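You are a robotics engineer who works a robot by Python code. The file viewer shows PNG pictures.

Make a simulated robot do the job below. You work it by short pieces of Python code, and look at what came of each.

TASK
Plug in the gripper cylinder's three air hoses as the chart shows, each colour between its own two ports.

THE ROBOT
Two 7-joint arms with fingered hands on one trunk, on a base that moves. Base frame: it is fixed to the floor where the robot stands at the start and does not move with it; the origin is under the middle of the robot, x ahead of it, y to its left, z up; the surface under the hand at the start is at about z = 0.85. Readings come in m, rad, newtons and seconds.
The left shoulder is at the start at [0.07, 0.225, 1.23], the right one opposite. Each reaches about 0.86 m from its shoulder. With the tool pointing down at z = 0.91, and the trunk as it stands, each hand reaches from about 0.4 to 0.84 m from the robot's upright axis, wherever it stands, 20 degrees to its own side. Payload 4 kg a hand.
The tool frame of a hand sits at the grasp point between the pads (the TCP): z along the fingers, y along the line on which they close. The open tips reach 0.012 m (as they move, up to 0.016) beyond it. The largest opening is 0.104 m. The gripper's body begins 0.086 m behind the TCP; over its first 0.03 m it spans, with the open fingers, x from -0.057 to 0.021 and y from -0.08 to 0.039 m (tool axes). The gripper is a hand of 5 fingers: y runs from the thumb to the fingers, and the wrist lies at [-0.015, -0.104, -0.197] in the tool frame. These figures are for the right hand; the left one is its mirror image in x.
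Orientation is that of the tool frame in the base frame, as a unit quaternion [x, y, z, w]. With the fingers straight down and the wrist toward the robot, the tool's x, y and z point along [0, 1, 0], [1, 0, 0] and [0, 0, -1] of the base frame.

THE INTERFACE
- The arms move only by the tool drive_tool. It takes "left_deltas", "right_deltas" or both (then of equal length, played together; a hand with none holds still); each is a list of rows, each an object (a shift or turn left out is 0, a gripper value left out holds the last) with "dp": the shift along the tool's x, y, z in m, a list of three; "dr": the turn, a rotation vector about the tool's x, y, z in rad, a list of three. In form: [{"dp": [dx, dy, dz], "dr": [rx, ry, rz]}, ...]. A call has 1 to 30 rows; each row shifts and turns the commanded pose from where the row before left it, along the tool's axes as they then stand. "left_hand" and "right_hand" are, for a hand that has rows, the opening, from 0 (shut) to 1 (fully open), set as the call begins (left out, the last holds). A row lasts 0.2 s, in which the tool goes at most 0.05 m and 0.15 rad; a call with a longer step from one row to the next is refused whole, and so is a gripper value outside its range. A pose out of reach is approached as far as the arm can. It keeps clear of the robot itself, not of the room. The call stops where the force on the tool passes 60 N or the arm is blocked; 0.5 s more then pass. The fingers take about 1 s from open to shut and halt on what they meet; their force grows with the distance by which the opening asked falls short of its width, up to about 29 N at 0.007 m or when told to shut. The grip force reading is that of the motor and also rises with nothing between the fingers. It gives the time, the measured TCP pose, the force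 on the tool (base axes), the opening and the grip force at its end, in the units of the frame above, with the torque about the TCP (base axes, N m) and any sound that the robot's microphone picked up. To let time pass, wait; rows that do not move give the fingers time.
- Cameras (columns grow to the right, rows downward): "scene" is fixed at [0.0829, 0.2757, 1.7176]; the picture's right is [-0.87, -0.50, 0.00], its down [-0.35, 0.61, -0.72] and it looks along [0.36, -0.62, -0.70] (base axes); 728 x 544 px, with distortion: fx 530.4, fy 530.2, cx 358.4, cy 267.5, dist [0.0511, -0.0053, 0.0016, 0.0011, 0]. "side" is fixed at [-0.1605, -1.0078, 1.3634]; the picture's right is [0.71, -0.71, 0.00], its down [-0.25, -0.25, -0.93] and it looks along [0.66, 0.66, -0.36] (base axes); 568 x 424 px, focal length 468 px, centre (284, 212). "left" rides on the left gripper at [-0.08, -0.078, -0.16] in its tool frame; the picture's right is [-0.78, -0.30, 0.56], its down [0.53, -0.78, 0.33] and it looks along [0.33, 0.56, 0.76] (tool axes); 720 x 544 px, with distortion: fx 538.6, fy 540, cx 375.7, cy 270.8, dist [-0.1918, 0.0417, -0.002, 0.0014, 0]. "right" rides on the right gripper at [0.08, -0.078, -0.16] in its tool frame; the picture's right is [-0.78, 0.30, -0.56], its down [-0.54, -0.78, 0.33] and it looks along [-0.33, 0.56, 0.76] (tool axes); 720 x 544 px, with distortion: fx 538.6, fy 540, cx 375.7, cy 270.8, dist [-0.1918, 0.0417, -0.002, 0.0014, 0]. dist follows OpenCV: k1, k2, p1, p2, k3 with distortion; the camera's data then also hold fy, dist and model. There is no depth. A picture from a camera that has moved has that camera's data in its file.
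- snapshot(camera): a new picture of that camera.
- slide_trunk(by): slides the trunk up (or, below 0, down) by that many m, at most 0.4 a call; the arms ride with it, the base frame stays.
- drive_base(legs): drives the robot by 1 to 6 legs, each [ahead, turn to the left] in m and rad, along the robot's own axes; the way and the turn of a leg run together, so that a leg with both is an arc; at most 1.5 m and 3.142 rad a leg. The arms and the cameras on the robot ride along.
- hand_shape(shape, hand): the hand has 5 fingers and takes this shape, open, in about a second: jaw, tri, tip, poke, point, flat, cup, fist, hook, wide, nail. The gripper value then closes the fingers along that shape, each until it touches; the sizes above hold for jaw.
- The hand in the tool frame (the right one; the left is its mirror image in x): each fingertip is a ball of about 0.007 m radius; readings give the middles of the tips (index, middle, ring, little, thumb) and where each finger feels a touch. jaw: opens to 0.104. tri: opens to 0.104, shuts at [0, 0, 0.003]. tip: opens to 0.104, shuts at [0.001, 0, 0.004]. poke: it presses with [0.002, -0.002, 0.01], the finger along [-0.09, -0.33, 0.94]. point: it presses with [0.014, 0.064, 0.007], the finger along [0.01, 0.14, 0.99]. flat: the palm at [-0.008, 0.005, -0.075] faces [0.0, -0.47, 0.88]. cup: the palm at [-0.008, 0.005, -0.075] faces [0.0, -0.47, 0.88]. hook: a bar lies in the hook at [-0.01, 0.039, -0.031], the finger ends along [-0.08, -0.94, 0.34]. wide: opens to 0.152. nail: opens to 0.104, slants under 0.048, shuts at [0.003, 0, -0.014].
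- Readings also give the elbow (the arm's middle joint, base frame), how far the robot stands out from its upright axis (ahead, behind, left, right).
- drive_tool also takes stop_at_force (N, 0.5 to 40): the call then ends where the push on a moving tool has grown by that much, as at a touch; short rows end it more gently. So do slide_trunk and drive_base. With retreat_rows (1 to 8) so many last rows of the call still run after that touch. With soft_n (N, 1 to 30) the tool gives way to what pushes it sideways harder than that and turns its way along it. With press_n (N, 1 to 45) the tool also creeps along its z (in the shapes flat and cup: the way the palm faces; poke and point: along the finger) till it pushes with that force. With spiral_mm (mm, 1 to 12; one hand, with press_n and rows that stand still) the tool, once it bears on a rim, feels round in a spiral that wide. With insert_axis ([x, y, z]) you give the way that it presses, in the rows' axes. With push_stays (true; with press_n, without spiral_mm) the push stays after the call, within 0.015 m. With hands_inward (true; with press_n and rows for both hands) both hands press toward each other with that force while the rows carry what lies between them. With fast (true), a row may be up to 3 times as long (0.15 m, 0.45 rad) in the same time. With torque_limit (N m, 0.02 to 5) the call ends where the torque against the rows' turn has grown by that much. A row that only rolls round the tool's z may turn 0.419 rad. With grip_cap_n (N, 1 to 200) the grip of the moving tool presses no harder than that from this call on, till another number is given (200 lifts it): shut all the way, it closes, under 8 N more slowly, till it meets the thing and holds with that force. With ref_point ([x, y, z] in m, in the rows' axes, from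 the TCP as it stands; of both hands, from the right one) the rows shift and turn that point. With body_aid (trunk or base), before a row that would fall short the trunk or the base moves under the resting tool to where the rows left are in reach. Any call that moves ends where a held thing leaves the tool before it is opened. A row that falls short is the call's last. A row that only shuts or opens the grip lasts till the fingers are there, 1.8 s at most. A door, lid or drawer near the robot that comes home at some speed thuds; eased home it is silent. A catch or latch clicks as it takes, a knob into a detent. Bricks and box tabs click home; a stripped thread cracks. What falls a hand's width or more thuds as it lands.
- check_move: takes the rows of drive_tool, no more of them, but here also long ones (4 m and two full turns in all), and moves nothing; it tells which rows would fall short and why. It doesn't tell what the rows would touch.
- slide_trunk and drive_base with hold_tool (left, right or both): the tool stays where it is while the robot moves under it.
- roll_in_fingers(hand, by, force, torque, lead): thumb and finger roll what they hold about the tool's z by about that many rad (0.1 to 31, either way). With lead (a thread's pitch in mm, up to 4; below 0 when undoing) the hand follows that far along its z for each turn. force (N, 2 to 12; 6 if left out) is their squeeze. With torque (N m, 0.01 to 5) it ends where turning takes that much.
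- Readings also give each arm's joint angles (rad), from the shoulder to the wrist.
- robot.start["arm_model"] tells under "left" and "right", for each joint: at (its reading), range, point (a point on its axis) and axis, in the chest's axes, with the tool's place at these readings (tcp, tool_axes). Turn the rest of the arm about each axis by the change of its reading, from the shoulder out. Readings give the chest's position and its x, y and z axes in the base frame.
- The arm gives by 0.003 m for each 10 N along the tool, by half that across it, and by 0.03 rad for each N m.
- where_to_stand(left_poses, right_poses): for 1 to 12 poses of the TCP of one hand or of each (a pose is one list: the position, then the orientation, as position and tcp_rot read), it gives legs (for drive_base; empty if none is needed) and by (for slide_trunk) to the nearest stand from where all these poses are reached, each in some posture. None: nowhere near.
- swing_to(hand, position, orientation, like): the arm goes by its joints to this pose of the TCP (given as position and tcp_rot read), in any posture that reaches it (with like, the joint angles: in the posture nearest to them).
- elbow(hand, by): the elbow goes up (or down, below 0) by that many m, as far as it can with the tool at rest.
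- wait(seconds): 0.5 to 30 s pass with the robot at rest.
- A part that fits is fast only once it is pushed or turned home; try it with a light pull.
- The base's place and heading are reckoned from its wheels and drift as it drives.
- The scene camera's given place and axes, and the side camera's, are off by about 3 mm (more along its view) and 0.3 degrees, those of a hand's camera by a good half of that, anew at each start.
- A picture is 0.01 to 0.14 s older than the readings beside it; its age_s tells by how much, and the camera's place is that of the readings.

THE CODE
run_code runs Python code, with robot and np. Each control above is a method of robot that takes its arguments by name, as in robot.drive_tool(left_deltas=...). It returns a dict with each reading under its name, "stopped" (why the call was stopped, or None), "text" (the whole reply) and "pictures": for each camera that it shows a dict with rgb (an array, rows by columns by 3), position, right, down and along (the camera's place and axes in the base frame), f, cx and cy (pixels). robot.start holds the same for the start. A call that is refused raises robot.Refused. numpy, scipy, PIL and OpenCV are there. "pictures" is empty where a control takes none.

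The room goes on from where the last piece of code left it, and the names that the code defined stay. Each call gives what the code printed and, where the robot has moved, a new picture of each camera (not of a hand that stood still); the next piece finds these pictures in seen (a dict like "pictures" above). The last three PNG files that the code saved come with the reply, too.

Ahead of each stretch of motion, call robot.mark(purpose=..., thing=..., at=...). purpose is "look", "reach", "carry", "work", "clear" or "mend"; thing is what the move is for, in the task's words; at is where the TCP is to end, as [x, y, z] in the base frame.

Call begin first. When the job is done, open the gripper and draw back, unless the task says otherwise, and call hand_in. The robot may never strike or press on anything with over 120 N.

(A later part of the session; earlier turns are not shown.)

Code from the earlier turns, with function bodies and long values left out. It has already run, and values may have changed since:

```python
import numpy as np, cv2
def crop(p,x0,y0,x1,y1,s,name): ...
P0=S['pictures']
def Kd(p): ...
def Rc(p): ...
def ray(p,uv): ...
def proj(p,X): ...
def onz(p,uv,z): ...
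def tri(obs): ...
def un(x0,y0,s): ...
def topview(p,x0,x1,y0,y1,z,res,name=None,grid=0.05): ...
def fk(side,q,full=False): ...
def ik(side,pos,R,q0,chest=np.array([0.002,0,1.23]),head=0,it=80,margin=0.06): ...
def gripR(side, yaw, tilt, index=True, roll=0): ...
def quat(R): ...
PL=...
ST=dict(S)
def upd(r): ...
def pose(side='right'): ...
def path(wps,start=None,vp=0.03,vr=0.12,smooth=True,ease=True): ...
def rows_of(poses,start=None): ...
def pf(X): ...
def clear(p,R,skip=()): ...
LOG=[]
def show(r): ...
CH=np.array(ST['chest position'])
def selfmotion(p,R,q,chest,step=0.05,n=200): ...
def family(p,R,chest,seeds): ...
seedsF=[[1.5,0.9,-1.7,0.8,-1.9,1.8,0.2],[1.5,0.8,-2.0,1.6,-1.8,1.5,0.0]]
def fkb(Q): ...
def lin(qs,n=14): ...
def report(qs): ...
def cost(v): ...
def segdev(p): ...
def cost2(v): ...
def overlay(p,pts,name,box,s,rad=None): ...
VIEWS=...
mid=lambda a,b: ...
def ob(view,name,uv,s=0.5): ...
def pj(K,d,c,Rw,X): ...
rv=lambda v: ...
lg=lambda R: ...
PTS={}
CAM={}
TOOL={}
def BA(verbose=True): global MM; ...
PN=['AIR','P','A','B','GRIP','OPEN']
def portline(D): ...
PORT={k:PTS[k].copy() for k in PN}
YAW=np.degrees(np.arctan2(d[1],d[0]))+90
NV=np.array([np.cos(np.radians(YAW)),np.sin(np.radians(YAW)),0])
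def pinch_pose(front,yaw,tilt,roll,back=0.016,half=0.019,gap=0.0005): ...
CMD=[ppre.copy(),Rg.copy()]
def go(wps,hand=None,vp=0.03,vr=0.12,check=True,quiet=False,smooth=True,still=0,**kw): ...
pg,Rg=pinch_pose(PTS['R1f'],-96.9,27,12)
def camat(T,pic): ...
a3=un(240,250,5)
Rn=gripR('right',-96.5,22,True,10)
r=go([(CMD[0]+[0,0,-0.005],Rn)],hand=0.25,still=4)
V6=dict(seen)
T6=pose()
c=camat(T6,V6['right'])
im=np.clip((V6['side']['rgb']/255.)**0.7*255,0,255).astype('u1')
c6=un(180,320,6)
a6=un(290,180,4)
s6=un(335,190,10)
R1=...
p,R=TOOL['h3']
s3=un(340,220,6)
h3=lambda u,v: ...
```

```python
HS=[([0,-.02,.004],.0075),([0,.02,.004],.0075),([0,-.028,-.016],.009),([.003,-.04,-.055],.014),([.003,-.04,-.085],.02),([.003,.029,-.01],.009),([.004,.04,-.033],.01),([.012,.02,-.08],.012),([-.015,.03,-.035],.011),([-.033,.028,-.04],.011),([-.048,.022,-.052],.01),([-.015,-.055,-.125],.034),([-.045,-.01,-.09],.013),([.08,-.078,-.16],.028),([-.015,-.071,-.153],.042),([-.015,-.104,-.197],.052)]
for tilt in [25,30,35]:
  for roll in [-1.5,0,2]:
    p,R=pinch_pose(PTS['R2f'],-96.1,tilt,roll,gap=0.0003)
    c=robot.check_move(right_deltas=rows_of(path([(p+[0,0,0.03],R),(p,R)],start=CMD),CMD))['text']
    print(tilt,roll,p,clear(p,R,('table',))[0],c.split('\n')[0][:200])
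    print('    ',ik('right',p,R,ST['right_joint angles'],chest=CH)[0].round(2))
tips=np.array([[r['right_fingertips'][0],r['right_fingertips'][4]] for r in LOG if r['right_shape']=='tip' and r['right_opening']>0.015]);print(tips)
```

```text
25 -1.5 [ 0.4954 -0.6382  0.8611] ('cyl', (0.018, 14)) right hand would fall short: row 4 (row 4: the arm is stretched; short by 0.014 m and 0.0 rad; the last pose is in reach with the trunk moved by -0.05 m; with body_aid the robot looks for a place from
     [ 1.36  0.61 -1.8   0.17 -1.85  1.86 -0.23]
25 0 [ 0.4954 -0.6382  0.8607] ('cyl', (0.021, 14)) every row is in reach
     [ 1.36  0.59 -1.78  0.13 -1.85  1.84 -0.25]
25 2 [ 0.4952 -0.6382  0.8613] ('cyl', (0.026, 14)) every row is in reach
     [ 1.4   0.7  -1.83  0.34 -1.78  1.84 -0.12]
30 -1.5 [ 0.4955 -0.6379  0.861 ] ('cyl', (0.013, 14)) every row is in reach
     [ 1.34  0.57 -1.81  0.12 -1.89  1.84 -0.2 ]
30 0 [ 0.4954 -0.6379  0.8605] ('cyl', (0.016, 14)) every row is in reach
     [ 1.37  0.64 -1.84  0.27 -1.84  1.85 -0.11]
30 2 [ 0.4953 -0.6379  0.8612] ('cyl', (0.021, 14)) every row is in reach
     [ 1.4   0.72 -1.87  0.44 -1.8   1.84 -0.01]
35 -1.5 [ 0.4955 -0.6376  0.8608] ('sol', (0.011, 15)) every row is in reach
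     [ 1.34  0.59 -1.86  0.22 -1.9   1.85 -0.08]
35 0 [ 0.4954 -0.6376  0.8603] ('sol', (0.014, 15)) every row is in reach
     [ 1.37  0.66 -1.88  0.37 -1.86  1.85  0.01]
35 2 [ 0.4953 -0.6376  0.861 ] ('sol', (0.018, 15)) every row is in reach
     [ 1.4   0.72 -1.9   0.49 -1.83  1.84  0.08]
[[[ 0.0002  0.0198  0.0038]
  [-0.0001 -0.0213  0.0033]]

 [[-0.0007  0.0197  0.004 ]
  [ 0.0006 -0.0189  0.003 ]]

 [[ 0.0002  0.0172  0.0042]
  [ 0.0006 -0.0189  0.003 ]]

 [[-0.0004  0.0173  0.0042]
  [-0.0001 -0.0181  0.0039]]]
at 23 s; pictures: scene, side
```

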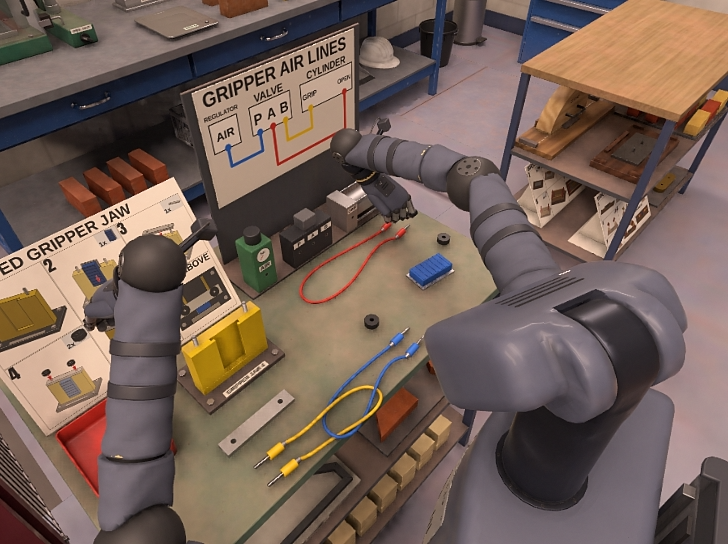

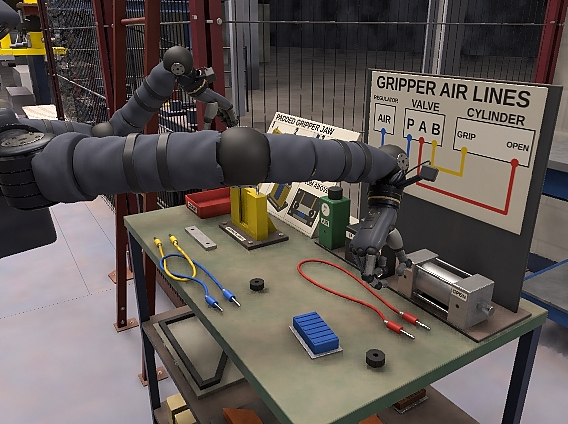

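```python
def fam2(p,R,base,head,zc,seeds):
    Rz=rv([0,0,head]);ch=np.array([0,0,zc]);pp=Rz.T@(np.array(p)-np.r_[base,0]);RR=Rz.T@R
    for q0 in seeds:
        r=ik('right',pp,RR,q0,chest=ch)
        if r[1]<1e-3 and r[2]<1e-2:
            sm=selfmotion(pp,RR,r[0],ch,0.1,60)
            if sm: return '%s -> %s'%(sm[0][0].round(2),sm[-1][0].round(2))
    return 'NO %.3f %.3f'%r[1:3]
TG={'R1':pinch_pose(R1['f'],-94,28,0),'R2':pinch_pose(PTS['R2f'],-96,28,0),'B1':(PL['B1'][0],gripR('right',-98,25)),'B2':(PL['B2'][0],gripR('right',-98,25)),'Y1':(PL['Y1'][0],gripR('right',72,25))}
for k in ['AIR','A','OPEN']: TG[k]=(PORT[k]-0.016*NV,gripR('right',YAW,25))
for ahead,turn in [(0.04,15),(0.045,22),(0.03,30)]:
    h=np.radians(turn);b=ahead*np.array([np.sin(h)/h,(1-np.cos(h))/h]);print(ahead,turn,b,'edge gap',0.35-b@NV[:2])
    for k,(p,R) in TG.items(): print('  ',k,fam2(p,R,b,h,1.157,seedsF))
print(clear(*TG['R1'],('table',)))
for t,ro in [(20,0),(24,0),(24,3),(28,3)]: print(t,ro,clear(*pinch_pose(R1['f'],-94,t,ro),('table',)))
```

```text
0.04 15 [0.0395 0.0052] edge gap 0.31270677793244805
   R1 [ 1.68  1.12 -2.52  0.72 -1.39  1.67 -0.  ] -> [ 0.89  1.16 -0.87  0.72 -2.34  2.   -0.1 ]
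   R2 [ 1.85  1.3  -2.51  1.   -1.55  1.73  0.16] -> [ 0.7   1.34 -0.87  1.   -2.09  2.01  0.08]
   B1 [ 2.03  1.44 -2.49  2.19 -1.35  1.78  1.28] -> [ 0.27  1.43 -0.61  2.19 -1.44  2.    1.32]
   B2 [ 2.05  1.51 -2.53  2.32 -1.39  1.79  1.37] -> [-0.21  1.41 -0.17  2.32 -1.46  2.    1.4 ]
   Y1 NO 0.076 0.193
   AIR [ 2.06  0.98 -2.51  1.83 -1.99  1.55 -0.07] -> [ 0.96  1.11 -1.06  1.83 -2.49  2.01 -0.44]
   A [ 2.21  1.45 -2.54  1.85 -2.29  1.56 -0.43] -> [ 0.09  1.03  0.07  1.85 -2.86  1.92 -0.98]
   OPEN [ 2.87  2.14 -2.34  1.39 -2.84  1.41 -1.57] -> [-0.96  2.4  -0.94  1.39  1.07  0.03 -2.91]
0.045 22 [0.0439 0.0085] edge gap 0.3092293831823149
   R1 [ 1.78  1.36 -2.5   0.81 -1.54  1.69  0.01] -> [ 0.36  1.29 -0.31  0.81 -2.37  2.   -0.12]
   R2 [ 2.05  1.57 -2.53  1.06 -1.77  1.81  0.13] -> [-1.14  2.24 -0.67  1.06 -0.43  1.17 -0.19]
   B1 [ 2.11  1.8  -2.48  2.27 -1.49  2.01  1.28] -> [-0.7   2.54 -0.46  2.27 -0.8   0.82  0.77]
   B2 [ 1.96  1.86 -2.39  2.39 -1.51  1.98  1.34] -> [-0.7   2.54 -0.48  2.39 -0.9   0.73  0.89]
   Y1 NO 0.120 0.315
   AIR [ 2.16  1.25 -2.55  1.93 -2.11  1.66 -0.11] -> [ 0.6   1.29 -0.71  1.93 -2.47  1.99 -0.41]
   A [ 2.53  1.9  -2.56  1.92 -2.59  1.78 -0.74] -> [-0.67  2.55 -0.61  1.92 -1.89  0.58  0.15]
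   OPEN [ 2.65  2.22 -2.03  1.39 -2.83  1.38 -1.64] -> [-0.74  2.22 -1.11  1.39 -2.85  0.01  0.89]
0.03 30 [0.0286 0.0077] edge gap 0.3238795405739409
   R1 [ 1.81  1.53 -2.49  0.74 -1.61  1.69 -0.05] -> [-0.1   1.26  0.33  0.74 -2.56  1.99 -0.23]
   R2 [ 2.4   1.88 -2.43  1.   -2.26  2.01 -0.04] -> [-1.12  2.09 -0.81  1.   -0.35  1.16 -0.27]
   B1 [ 1.78  1.99 -2.16  2.27 -1.53  2.    1.19] -> [-0.7   2.54 -0.69  2.27 -0.67  0.7   0.58]
   B2 [ 1.78  2.08 -2.2   2.39 -1.57  2.    1.25] -> [-0.71  2.55 -0.72  2.39 -0.76  0.59  0.68]
   Y1 NO 0.145 0.417
   AIR [ 2.26  1.58 -2.53  1.96 -2.28  1.8  -0.27] -> [-0.68  2.56 -0.41  1.96 -1.68  0.81  0.15]
   A [ 2.6   2.22 -2.33  1.91 -2.85  1.85 -1.07] -> [-0.7   2.54 -0.84  1.91 -1.96  0.41  0.29]
   OPEN [ 2.5   2.29 -1.81  1.32 -2.82  1.33 -1.69] -> [-0.55  2.09 -1.35  1.32  1.02  0.03 -3.  ]
[('cyl', (-0.008, 11)), ('valve', (0.02, 14)), ('sol', (0.032, 15))]
20 0 [('cyl', (-0.004, 4)), ('board', (0.032, 15)), ('valve', (0.041, 14))]
24 0 [('cyl', (-0.004, 11)), ('valve', (0.03, 14)), ('board', (0.034, 15))]
24 3 [('cyl', (0.001, 11)), ('valve', (0.034, 14)), ('board', (0.043, 15))]
28 3 [('cyl', (-0.003, 11)), ('valve', (0.024, 14)), ('sol', (0.037, 15))]
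at 23 s; pictures: none, as the robot has not moved
```

```python
pg,Rg=pinch_pose(PTS['R2f'],-96.1,29,-0.5,gap=0.0005)
robot.mark(purpose='reach',thing='red air hose',at=[float(x) for x in pg])
r=upd(robot.hand_shape(shape='tip',hand='right'))
r=go([(pg+[0,0,0.06],Rg)],hand=0.23,vp=0.015,vr=0.05)
r=upd(robot.slide_trunk(by=-0.04));show(r);CMD[0]=CMD[0]+[0,0,-0.04];CH=CH+[0,0,-0.04]
print(pose()[0]-CMD[0])
```

```text
stopped None t 25.7
  right_position [0.4924, -0.6375, 0.9216]
  right_tcp_rot [-0.648, 0.719, -0.165, -0.19]
  right_contact_force [-0.4, -0.5, -0.1]
  right_torque [-0.03, 0.02, 0.02]
  right_opening 0.0239
  right_gripper_force 0.1
  right_joint angles [1.597, 0.738, -2.155, 0.515, -1.613, 1.911, -0.047]
  right_elbow [0.3242, -0.4346, 1.1541]
  chest position [0.0003, -0.0022, 1.1573]
  tips [0.0021, 0.0105, 0.0023] [0.0008, -0.0128, 0.0006]
  > right joints allow a turn about the tool's z of: [0.698, -3.142]
  cmd [ 0.4954 -0.638   0.9209] read-cmd mm [-3.   0.5  0.7] rot [-2.5  0.5  0.4]
stopped None t 26.8
  right_position [0.4941, -0.6381, 0.8823]
  right_tcp_rot [-0.648, 0.719, -0.166, -0.189]
  right_contact_force [0.0, 0.3, 0.0]
  right_torque [0.0, 0.0, 0.0]
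  right_opening 0.0248
  right_gripper_force 0.1
  right_joint angles [1.593, 0.731, -2.162, 0.499, -1.604, 1.908, -0.054]
  right_elbow [0.3261, -0.4362, 1.1131]
  chest position [0.0007, -0.0016, 1.1181]
  tips [-0.0003, 0.0193, 0.0034] [0.0001, -0.0198, 0.0035]
[-0.0013 -0.0001  0.0014]
at 27 s; pictures: scene, right, left, side
```

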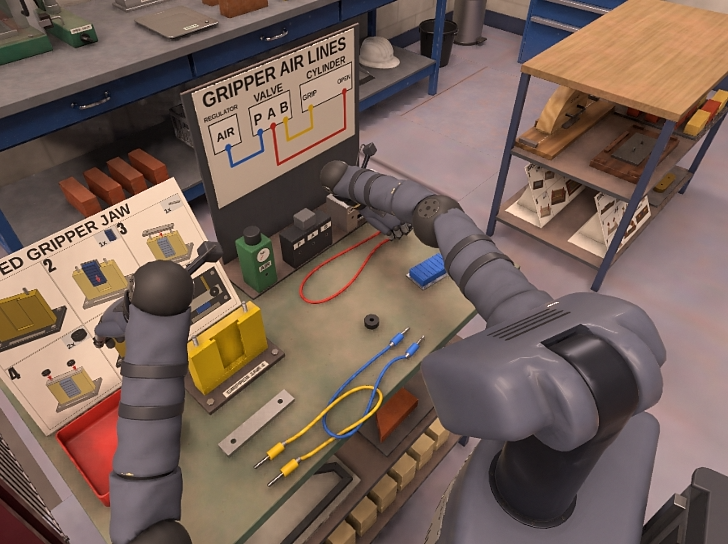

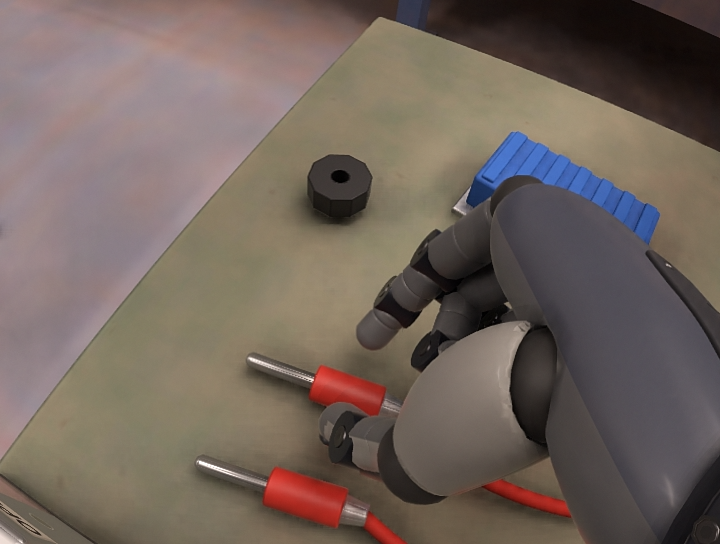

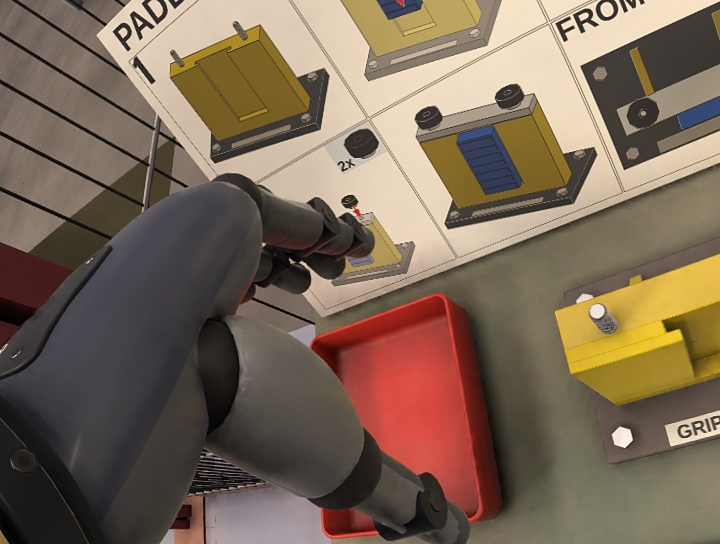

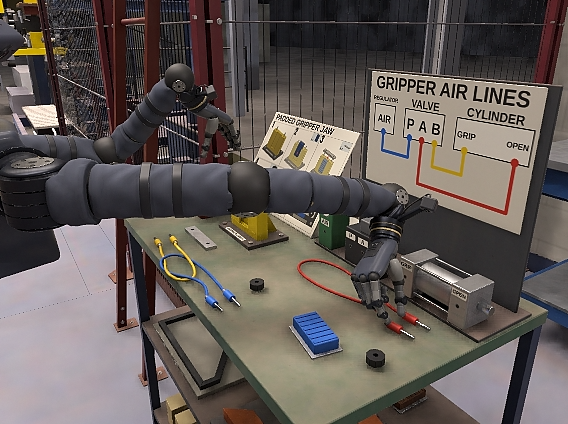

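```python
V7=dict(seen);T7=pose()
overlay(camat(T7,V7['right']),[PTS[k] for k in ['R2t','R2f','R2b','nut2']]+list(R1.values()),'a.png',(180,140,420,544),3)
crop(V7['right'],180,330,420,544,5,'b.png')
```

```text
at 27 s; pictures: a.png, b.png
```

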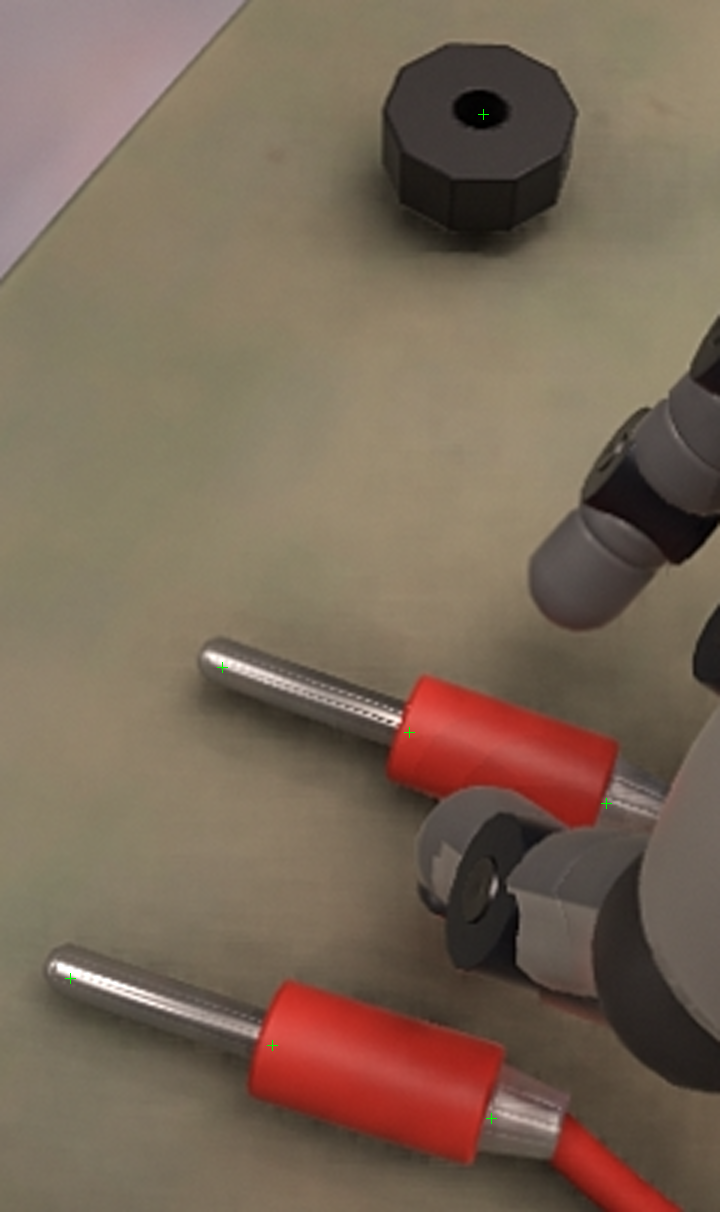

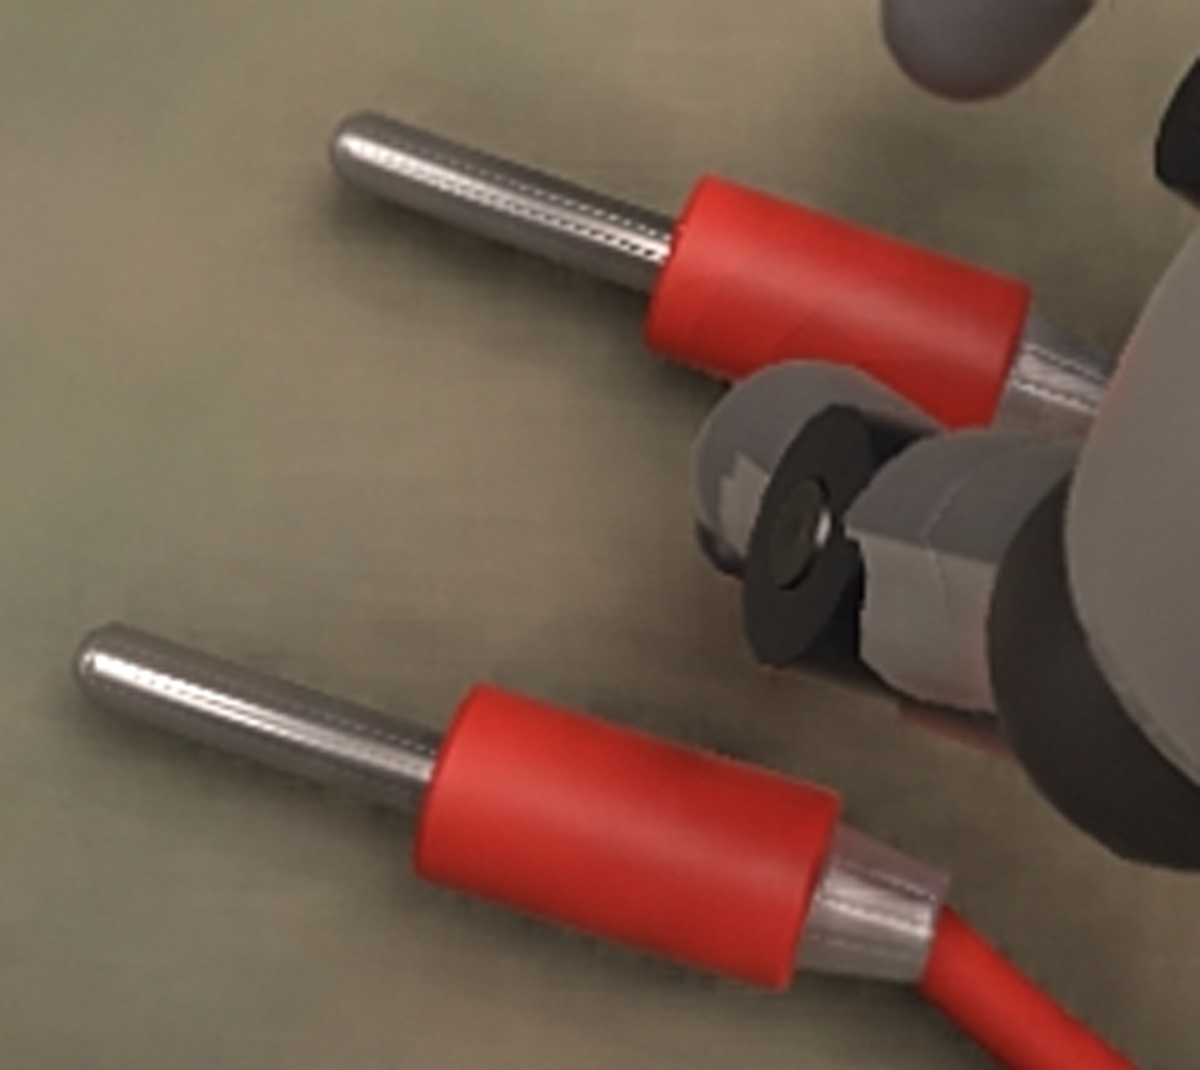

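```python
b7=un(180,330,5);a7=un(180,140,3)
VIEWS['h7']=(V7['right'],T7)
ob('h7','R2t',b7(368,150));ob('h7','R2f',b7(*mid((705,173),(645,343))));ob('h7','nut2',a7(481,109))
for v,d in {'h7':{'t':b7(113,663),'f':b7(*mid((480,682),(414,873))),'b':b7(*mid((842,792),(786,992)))},'h6':{'t':c6(115,644),'f':c6(*mid((461,668),(394,838))),'b':c6(*mid((790,787),(730,958)))}}.items():
    for k,uv in d.items(): ob(v,'R1n'+k,uv)
CMD[0]=CMD[0]+[-0.0003,0,0.0003]
r=go([(pg+[0,0,-0.002],Rg)],vp=0.005,stop_at_force=3.0)
def dn(): return [float(x) for x in CMD[1].T@np.array([0,0,-1.])]
def still(n,hand=None,**kw):
    if hand is not None: kw['right_hand']=hand
    r=upd(robot.drive_tool(right_deltas=[{'dp':[0,0,0]}]*n,**kw));LOG.append(r);show(r);return r
if r['right_position'][2]<0.865:
    r=still(4,hand=0.0,grip_cap_n=7,press_n=3,insert_axis=dn())
```

```text
stopped stopped in row 6 (right hand): the force on the tool changed by as much as was asked; the commanded pose now lies on the row's line, as far along as the tool got t 28.6
  right_position [0.4948, -0.6365, 0.8627]
  right_tcp_rot [-0.648, 0.719, -0.166, -0.189]
  right_contact_force [0.5, 0.7, 0.4]
  right_torque [-0.04, -0.04, 0.01]
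  right_opening 0.0252
  right_gripper_force 0.0
  right_joint angles [1.543, 0.71, -2.152, 0.456, -1.593, 1.878, -0.059]
  right_elbow [0.3311, -0.4308, 1.0995]
  chest position [0.0008, -0.0016, 1.118]
  tips [-0.0003, 0.0193, 0.0034] [0.0001, -0.0198, 0.0035]
  > right_touch: [-, -, -, -, [-0.0048, -0.0222, 0.011]]
  > right joints allow a turn about the tool's z of: [0.349, -3.142]
  > stopped in row 6 (right hand): the force on the tool changed by as much as was asked; the commanded pose now lies on the row's line, as far along as the tool got
  cmd [ 0.4948 -0.6365  0.8627] read-cmd mm [0. 0. 0.] rot [-2.6 -2.2  1.1]
stopped None t 31.2
  right_position [0.4937, -0.6382, 0.863]
  right_tcp_rot [-0.648, 0.719, -0.166, -0.189]
  right_contact_force [-0.4, 0.5, 3.5]
  right_torque [-0.02, 0.01, 0.0]
  right_opening 0.013
  right_gripper_force 6.6
  right_joint angles [1.539, 0.71, -2.152, 0.452, -1.593, 1.876, -0.059]
  right_elbow [0.3318, -0.4259, 1.1]
  chest position [0.0006, -0.0013, 1.1181]
  tips [0.0027, 0.0134, 0.0039] [0.0011, -0.0125, 0.0024]
  > right_mean force: [0.27, -0.42, 2.92]
  > right_touch: [[0.0011, 0.0082, 0.0055], -, -, -, [-0.0007, -0.0082, 0.0047]]
  > right joints allow a turn about the tool's z of: [0.349, -3.142]
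at 31 s; pictures: scene, right, side
```

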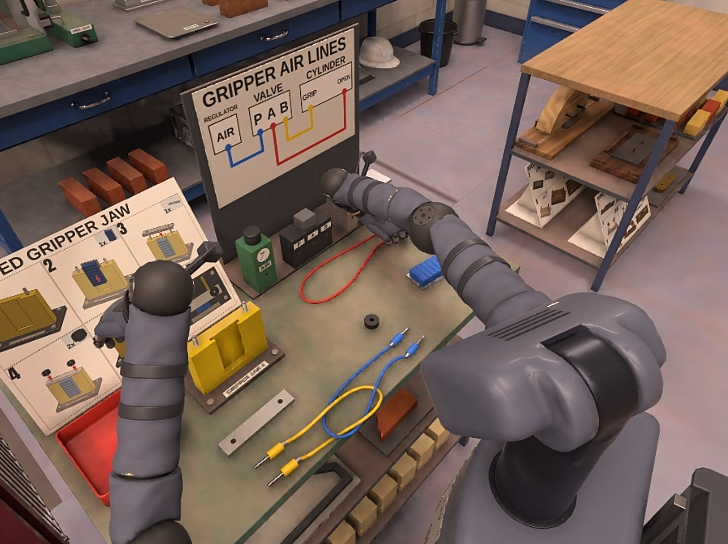

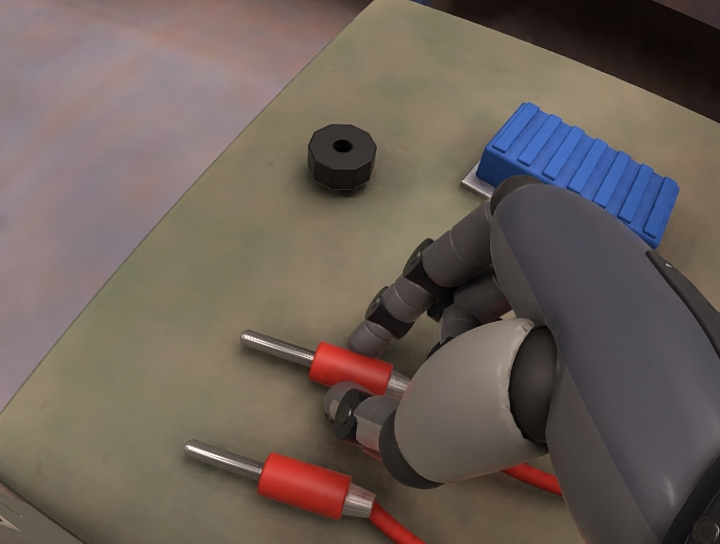

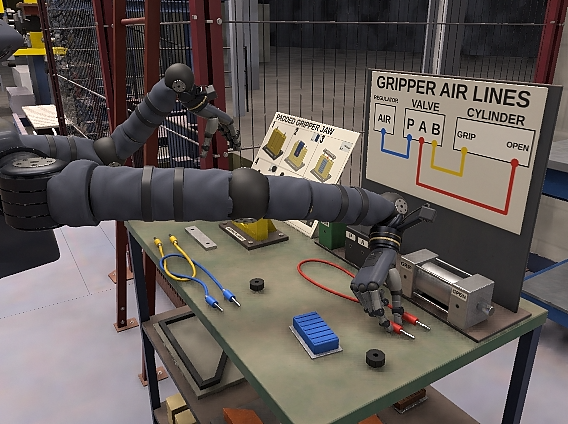

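```python
V8=dict(seen);T8=pose()
def colmask(rgb,col):
    f=rgb.astype(float);R_,G_,B_=f[...,0],f[...,1],f[...,2]
    if col=='red': return (R_-np.maximum(G_,B_))/(R_+20)
    if col=='blue': return (B_-R_)/(B_+20)
    return (np.minimum(R_,G_)-B_)/(R_+20)
crop(V8['right'],225,310,425,430,6,'a.png')
crop(V8['side'],360,280,440,350,12,'b.png')
```

```text
at 31 s; pictures: a.png, b.png
```

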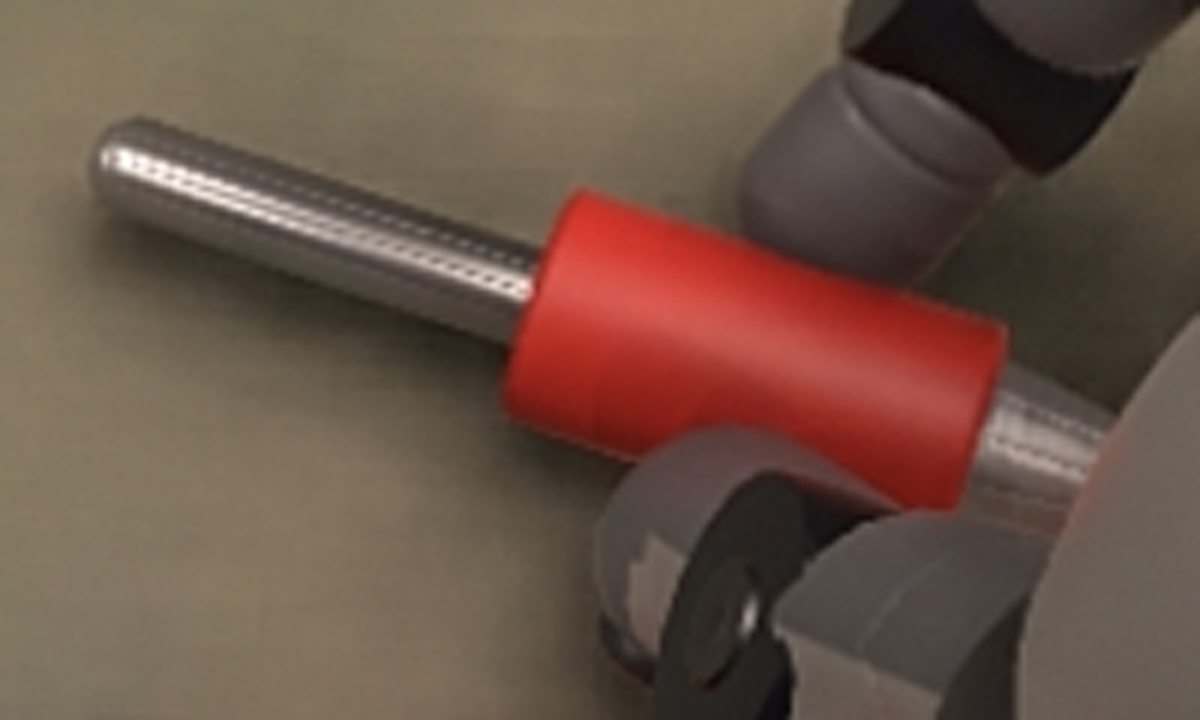

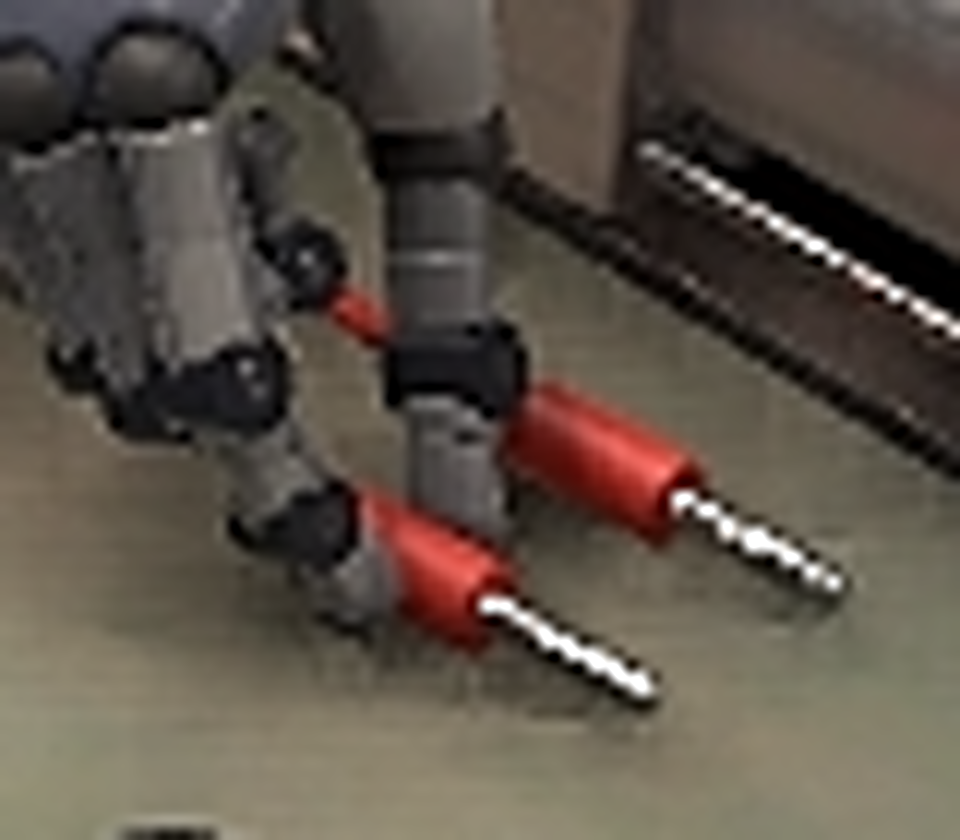

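```python
a8=un(225,310,6)
REF={'t':a8(134,163),'f':a8(*mid((580,186),(500,413)))}
CMD[0]=np.array([0.4945,-0.6378,0.8625])
robot.mark(purpose='carry',thing='red air hose',at=[float(x) for x in PORT['OPEN']-0.06*NV])
r=go([(CMD[0]+[-0.003,0,0.03],Rg)],vp=0.008)
```

```text
stopped None t 32.7
  right_position [0.4913, -0.6386, 0.8909]
  right_tcp_rot [-0.648, 0.719, -0.166, -0.189]
  right_contact_force [-0.5, 0.4, -1.3]
  right_torque [0.0, 0.01, -0.01]
  right_opening 0.0124
  right_gripper_force 3.1
  right_joint angles [1.623, 0.757, -2.161, 0.55, -1.616, 1.923, -0.038]
  right_elbow [0.3213, -0.4397, 1.1223]
  chest position [0.0009, -0.0018, 1.118]
  tips [-0.0003, 0.0128, 0.0042] [0.0004, -0.0129, 0.0021]
  > right_touch: [[-0.0007, 0.0081, 0.0053], -, -, -, [0.0001, -0.0061, 0.0042]]
  > right joints allow a turn about the tool's z of: [2.793, -3.142]
  cmd [ 0.4915 -0.6378  0.8925] read-cmd mm [-0.2 -0.8 -1.6] rot [-2.6 -2.2  1.1]
at 33 s; pictures: scene, right, side
```

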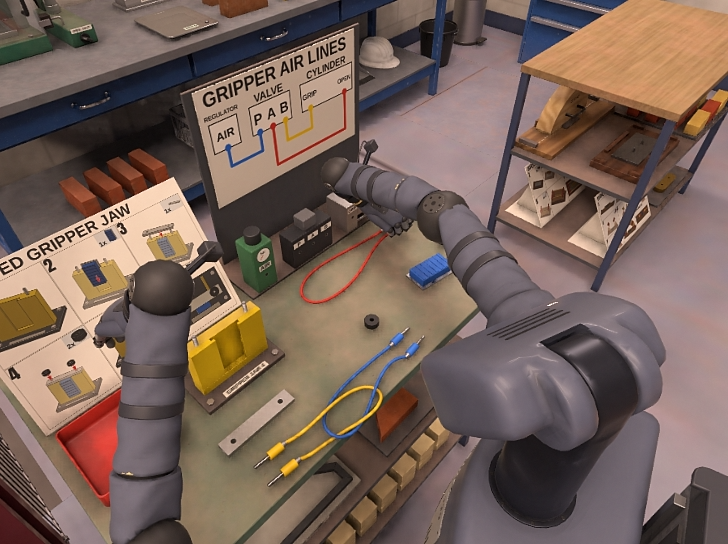

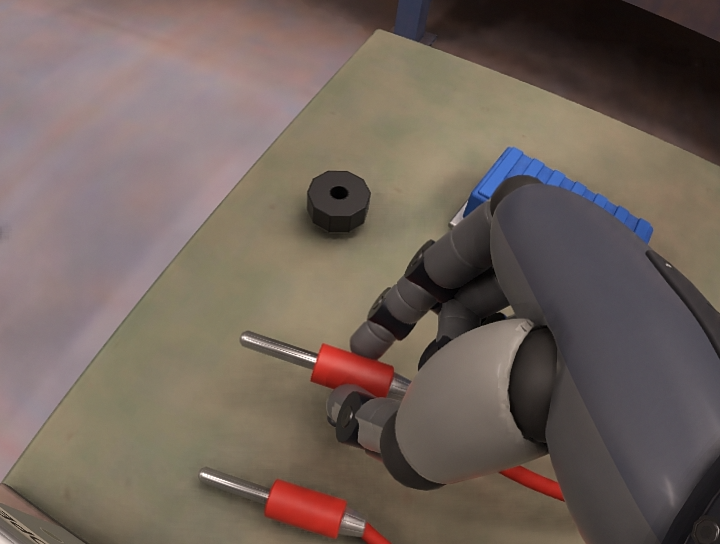

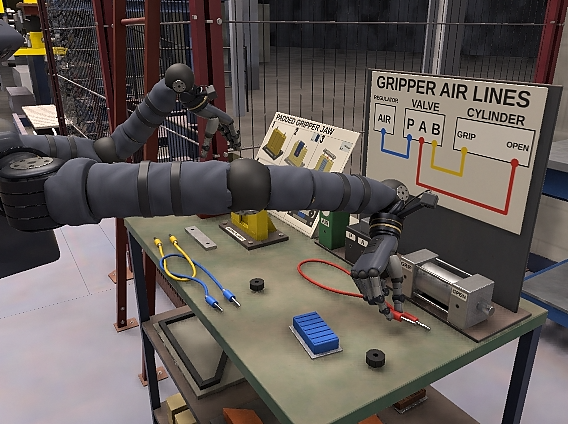

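```python
V9=dict(seen);T9=pose()
crop(V9['right'],225,310,425,430,6,'a.png')
crop(V9['side'],360,265,440,335,12,'b.png')
```

```text
at 33 s; pictures: a.png, b.png
```

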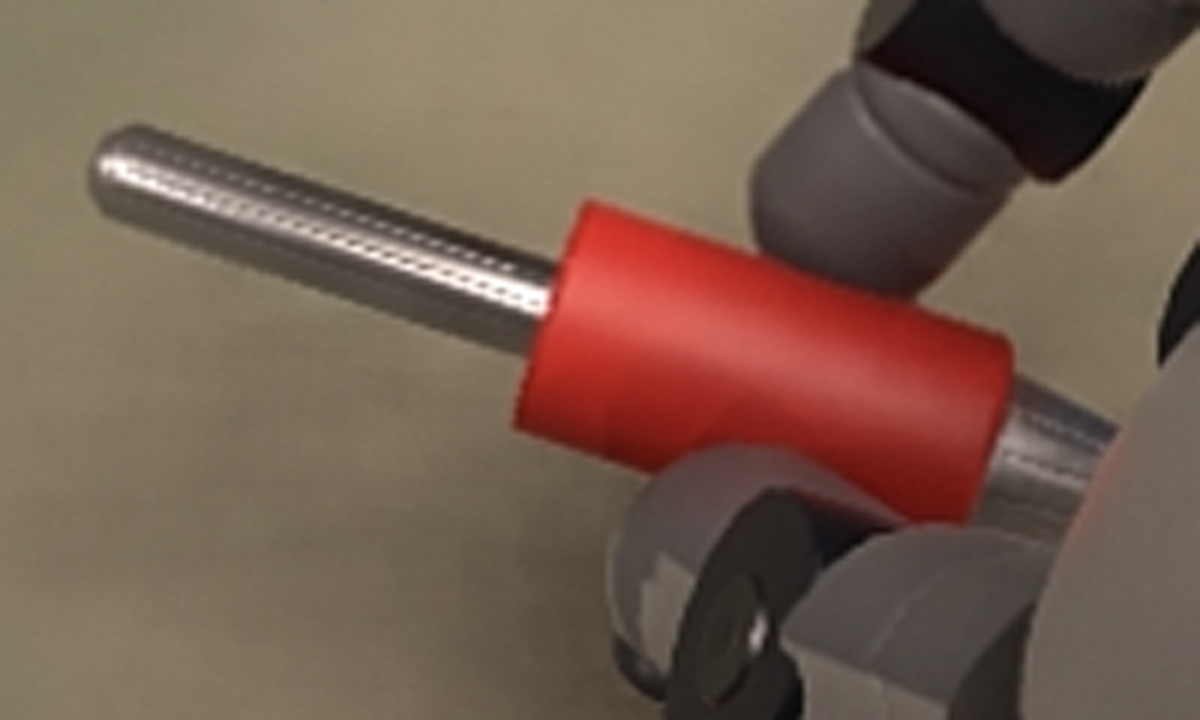

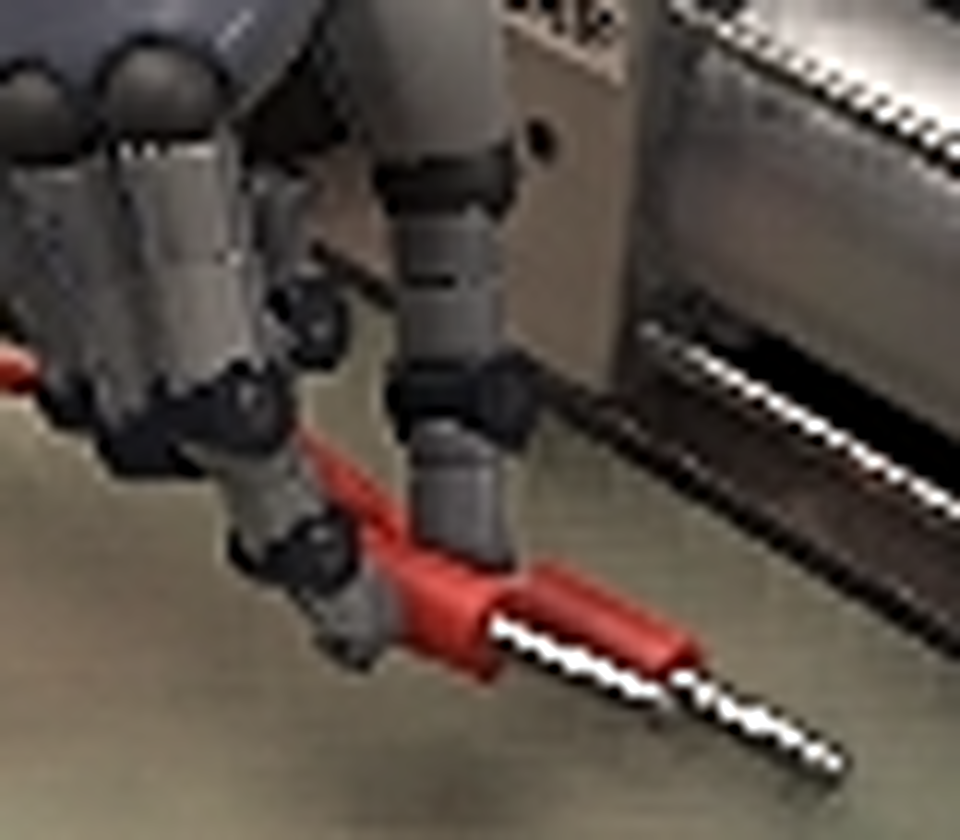

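```python
def tool_ray(uv):
    c=dict(P0['right'],position=MM[0],right=MM[1][:,0],down=MM[1][:,1],along=MM[1][:,2]);return ray(c,uv)
def on_y(uv,y=0):
    o,v=tool_ray(uv);return o+v*(y-o[1])/v[1]
BA(False)
def desc(t,f,R):
    d=R@(t-f);return 'tip %s front %s len %.4f yaw %.1f pitch %.1f'%(t,f,np.linalg.norm(d),np.degrees(np.arctan2(d[1],d[0])),np.degrees(np.arcsin(d[2]/np.linalg.norm(d))))
print('table y=0',desc(on_y(REF['t']),on_y(REF['f']),Rg))
c8=camat((np.array([0.4945,-0.6378,0.8625]),T8[1]),V8['right'])
for k in 'tf': print(k,T8[1].T@(onz(c8,REF[k],0.8577)-np.array([0.4945,-0.6378,0.8625])))
N9={'t':a8(132,172),'f':a8(*mid((588,197),(512,426))),'b':a8(1014,340)}
print('air y=0',desc(on_y(N9['t']),on_y(N9['f']),Rg))
s9=un(360,265,12);s8=un(360,280,12)
for c,T,t,f,ts,fs in [(c8,(np.array([0.4945,-0.6378,0.8625]),T8[1]),REF['t'],REF['f'],s8(645,688),s8(487,604)),(camat((CMD[0],T9[1]),V9['right']),(CMD[0],T9[1]),N9['t'],N9['f'],s9(662,697),s9(498,628))]:
    a=tri([(c,t),(CAM['side'],ts)]);b=tri([(c,f),(CAM['side'],fs)]);print(a,b);print(desc(T[1].T@(a[0]-T[0]),T[1].T@(b[0]-T[0]),T[1]))
```

```text
table y=0 tip [0.0381 0.     0.0262] front [0.0147 0.     0.0121] len 0.0273 yaw -96.1 pitch -2.1
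t [0.038  0.0002 0.0267]
f [0.0142 0.0006 0.0134]
air y=0 tip [0.0376 0.     0.0277] front [0.0135 0.     0.0129] len 0.0283 yaw -96.1 pitch -2.5
(array([ 0.4903, -0.6831,  0.8598]), [array([ 0.3, -0.1]), array([0.1, 0. ])]) (array([ 0.4925, -0.6558,  0.8596]), [array([ 1.7, -0.3]), array([0.4, 0.1])])
tip [ 0.0384 -0.0006  0.0245] front [0.0144 0.0001 0.0113] len 0.0273 yaw -94.4 pitch 0.4
(array([ 0.4884, -0.6831,  0.8904]), [array([-0.6,  0.1]), array([-0.1, -0. ])]) (array([ 0.4898, -0.6557,  0.8884]), [array([ 0.1, -0. ]), array([0., 0.])])
tip [ 0.0387 -0.0017  0.0239] front [ 0.0137 -0.0002  0.0123] len 0.0276 yaw -93.0 pitch 4.1
at 33 s; pictures: none, as the robot has not moved
```

```python
TIP=np.array([0.0385,-0.001,0.0248]);FR=np.array([0.0138,0.0,0.012])
def ins_R(TIP,FR,roll=0):
    a=TIP-FR;a/=np.linalg.norm(a)
    R0=gripR('right',YAW,29,True,roll);w=R0@a
    ax=np.cross(w,NV);return rv(ax/np.linalg.norm(ax)*np.arcsin(np.linalg.norm(ax)))@R0
def ins_p(port,R,TIP,gap): return PORT[port]-(gap+0.0028)*NV-R@TIP
Ri=ins_R(TIP,FR);pp=ins_p('OPEN',Ri,TIP,0.02);print(pp,Ri[:,2])
r=go([([0.49,-0.675,0.908],gripR('right',-58,28)),(pp,Ri)],vp=0.015,vr=0.11)
```

```text
[ 0.5075 -0.7011  0.9053] [ 0.4436 -0.1221 -0.8879]
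stopped stopped in row 14 (right hand): the held thing left the tool; the commanded pose is now the measured one t 36.3
  right_position [0.5071, -0.7011, 0.9028]
  right_tcp_rot [0.962, -0.129, 0.239, 0.034]
  right_contact_force [-0.3, 0.6, 0.1]
  right_torque [0.0, 0.04, 0.02]
  right_opening 0.0002
  right_gripper_force 1.7
  right_joint angles [1.934, 1.443, -2.135, 1.457, -2.309, 1.225, -0.916]
  right_elbow [0.1303, -0.5496, 1.131]
  chest position [0.0009, -0.0019, 1.1177]
  tips [0.001, 0.0084, 0.0041] [0.0007, -0.007, 0.0028]
  > right joints allow a turn about the tool's z of: [1.571, -1.222]
  > stopped in row 14 (right hand): the held thing left the tool; the commanded pose is now the measured one
  cmd [ 0.5071 -0.7011  0.9028] read-cmd mm [0. 0. 0.] rot [-5.6 -8.2  0.1]
at 36 s; pictures: scene, right, side
```

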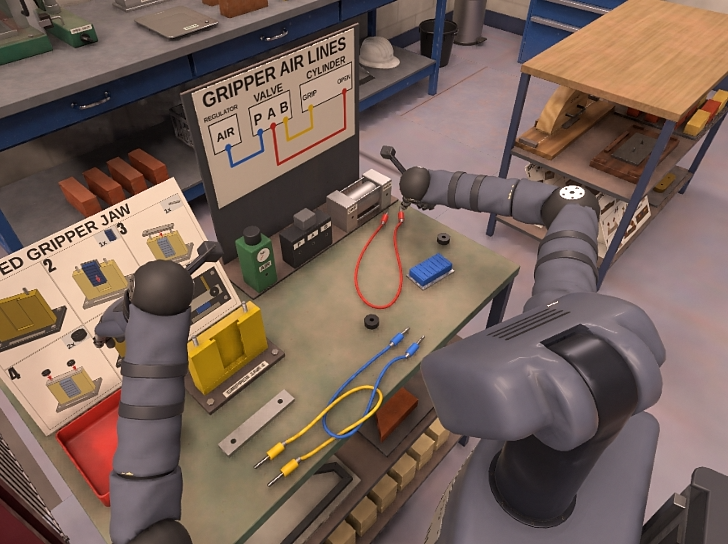

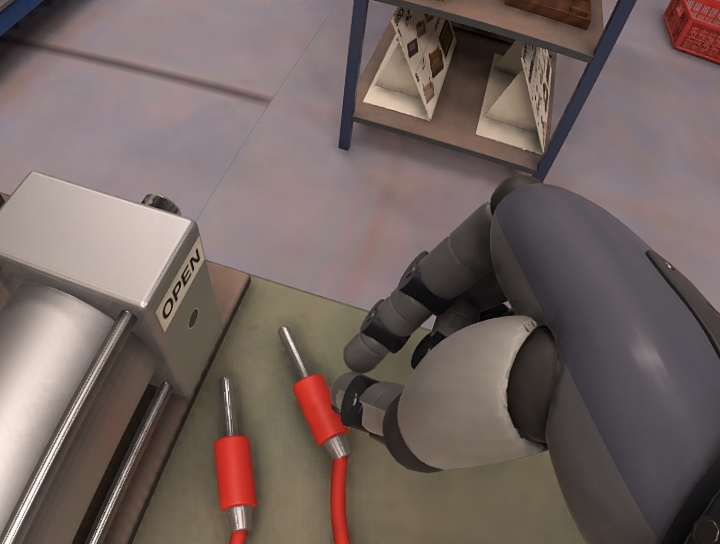

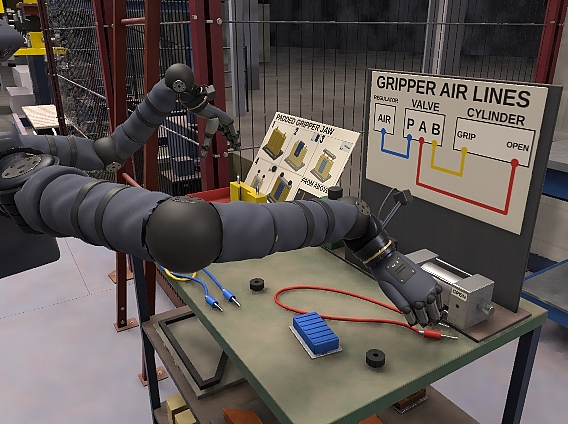

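```python
V10=dict(seen);T10=pose();CMD[:]=[T10[0].copy(),T10[1].copy()]
def tv(V,name='a.png',box=(0.25,0.75,-0.8,0.1),z=0.856,res=0.0007):
    return topview(dict(CAM['scene'],rgb=V['scene']['rgb']),*box,z,res,name)
tv(V10)
crop(V10['right'],120,200,400,544,3,'b.png')
crop(V10['side'],240,240,500,380,5,'c.png')
```

```text
at 36 s; pictures: a.png, b.png, c.png
```

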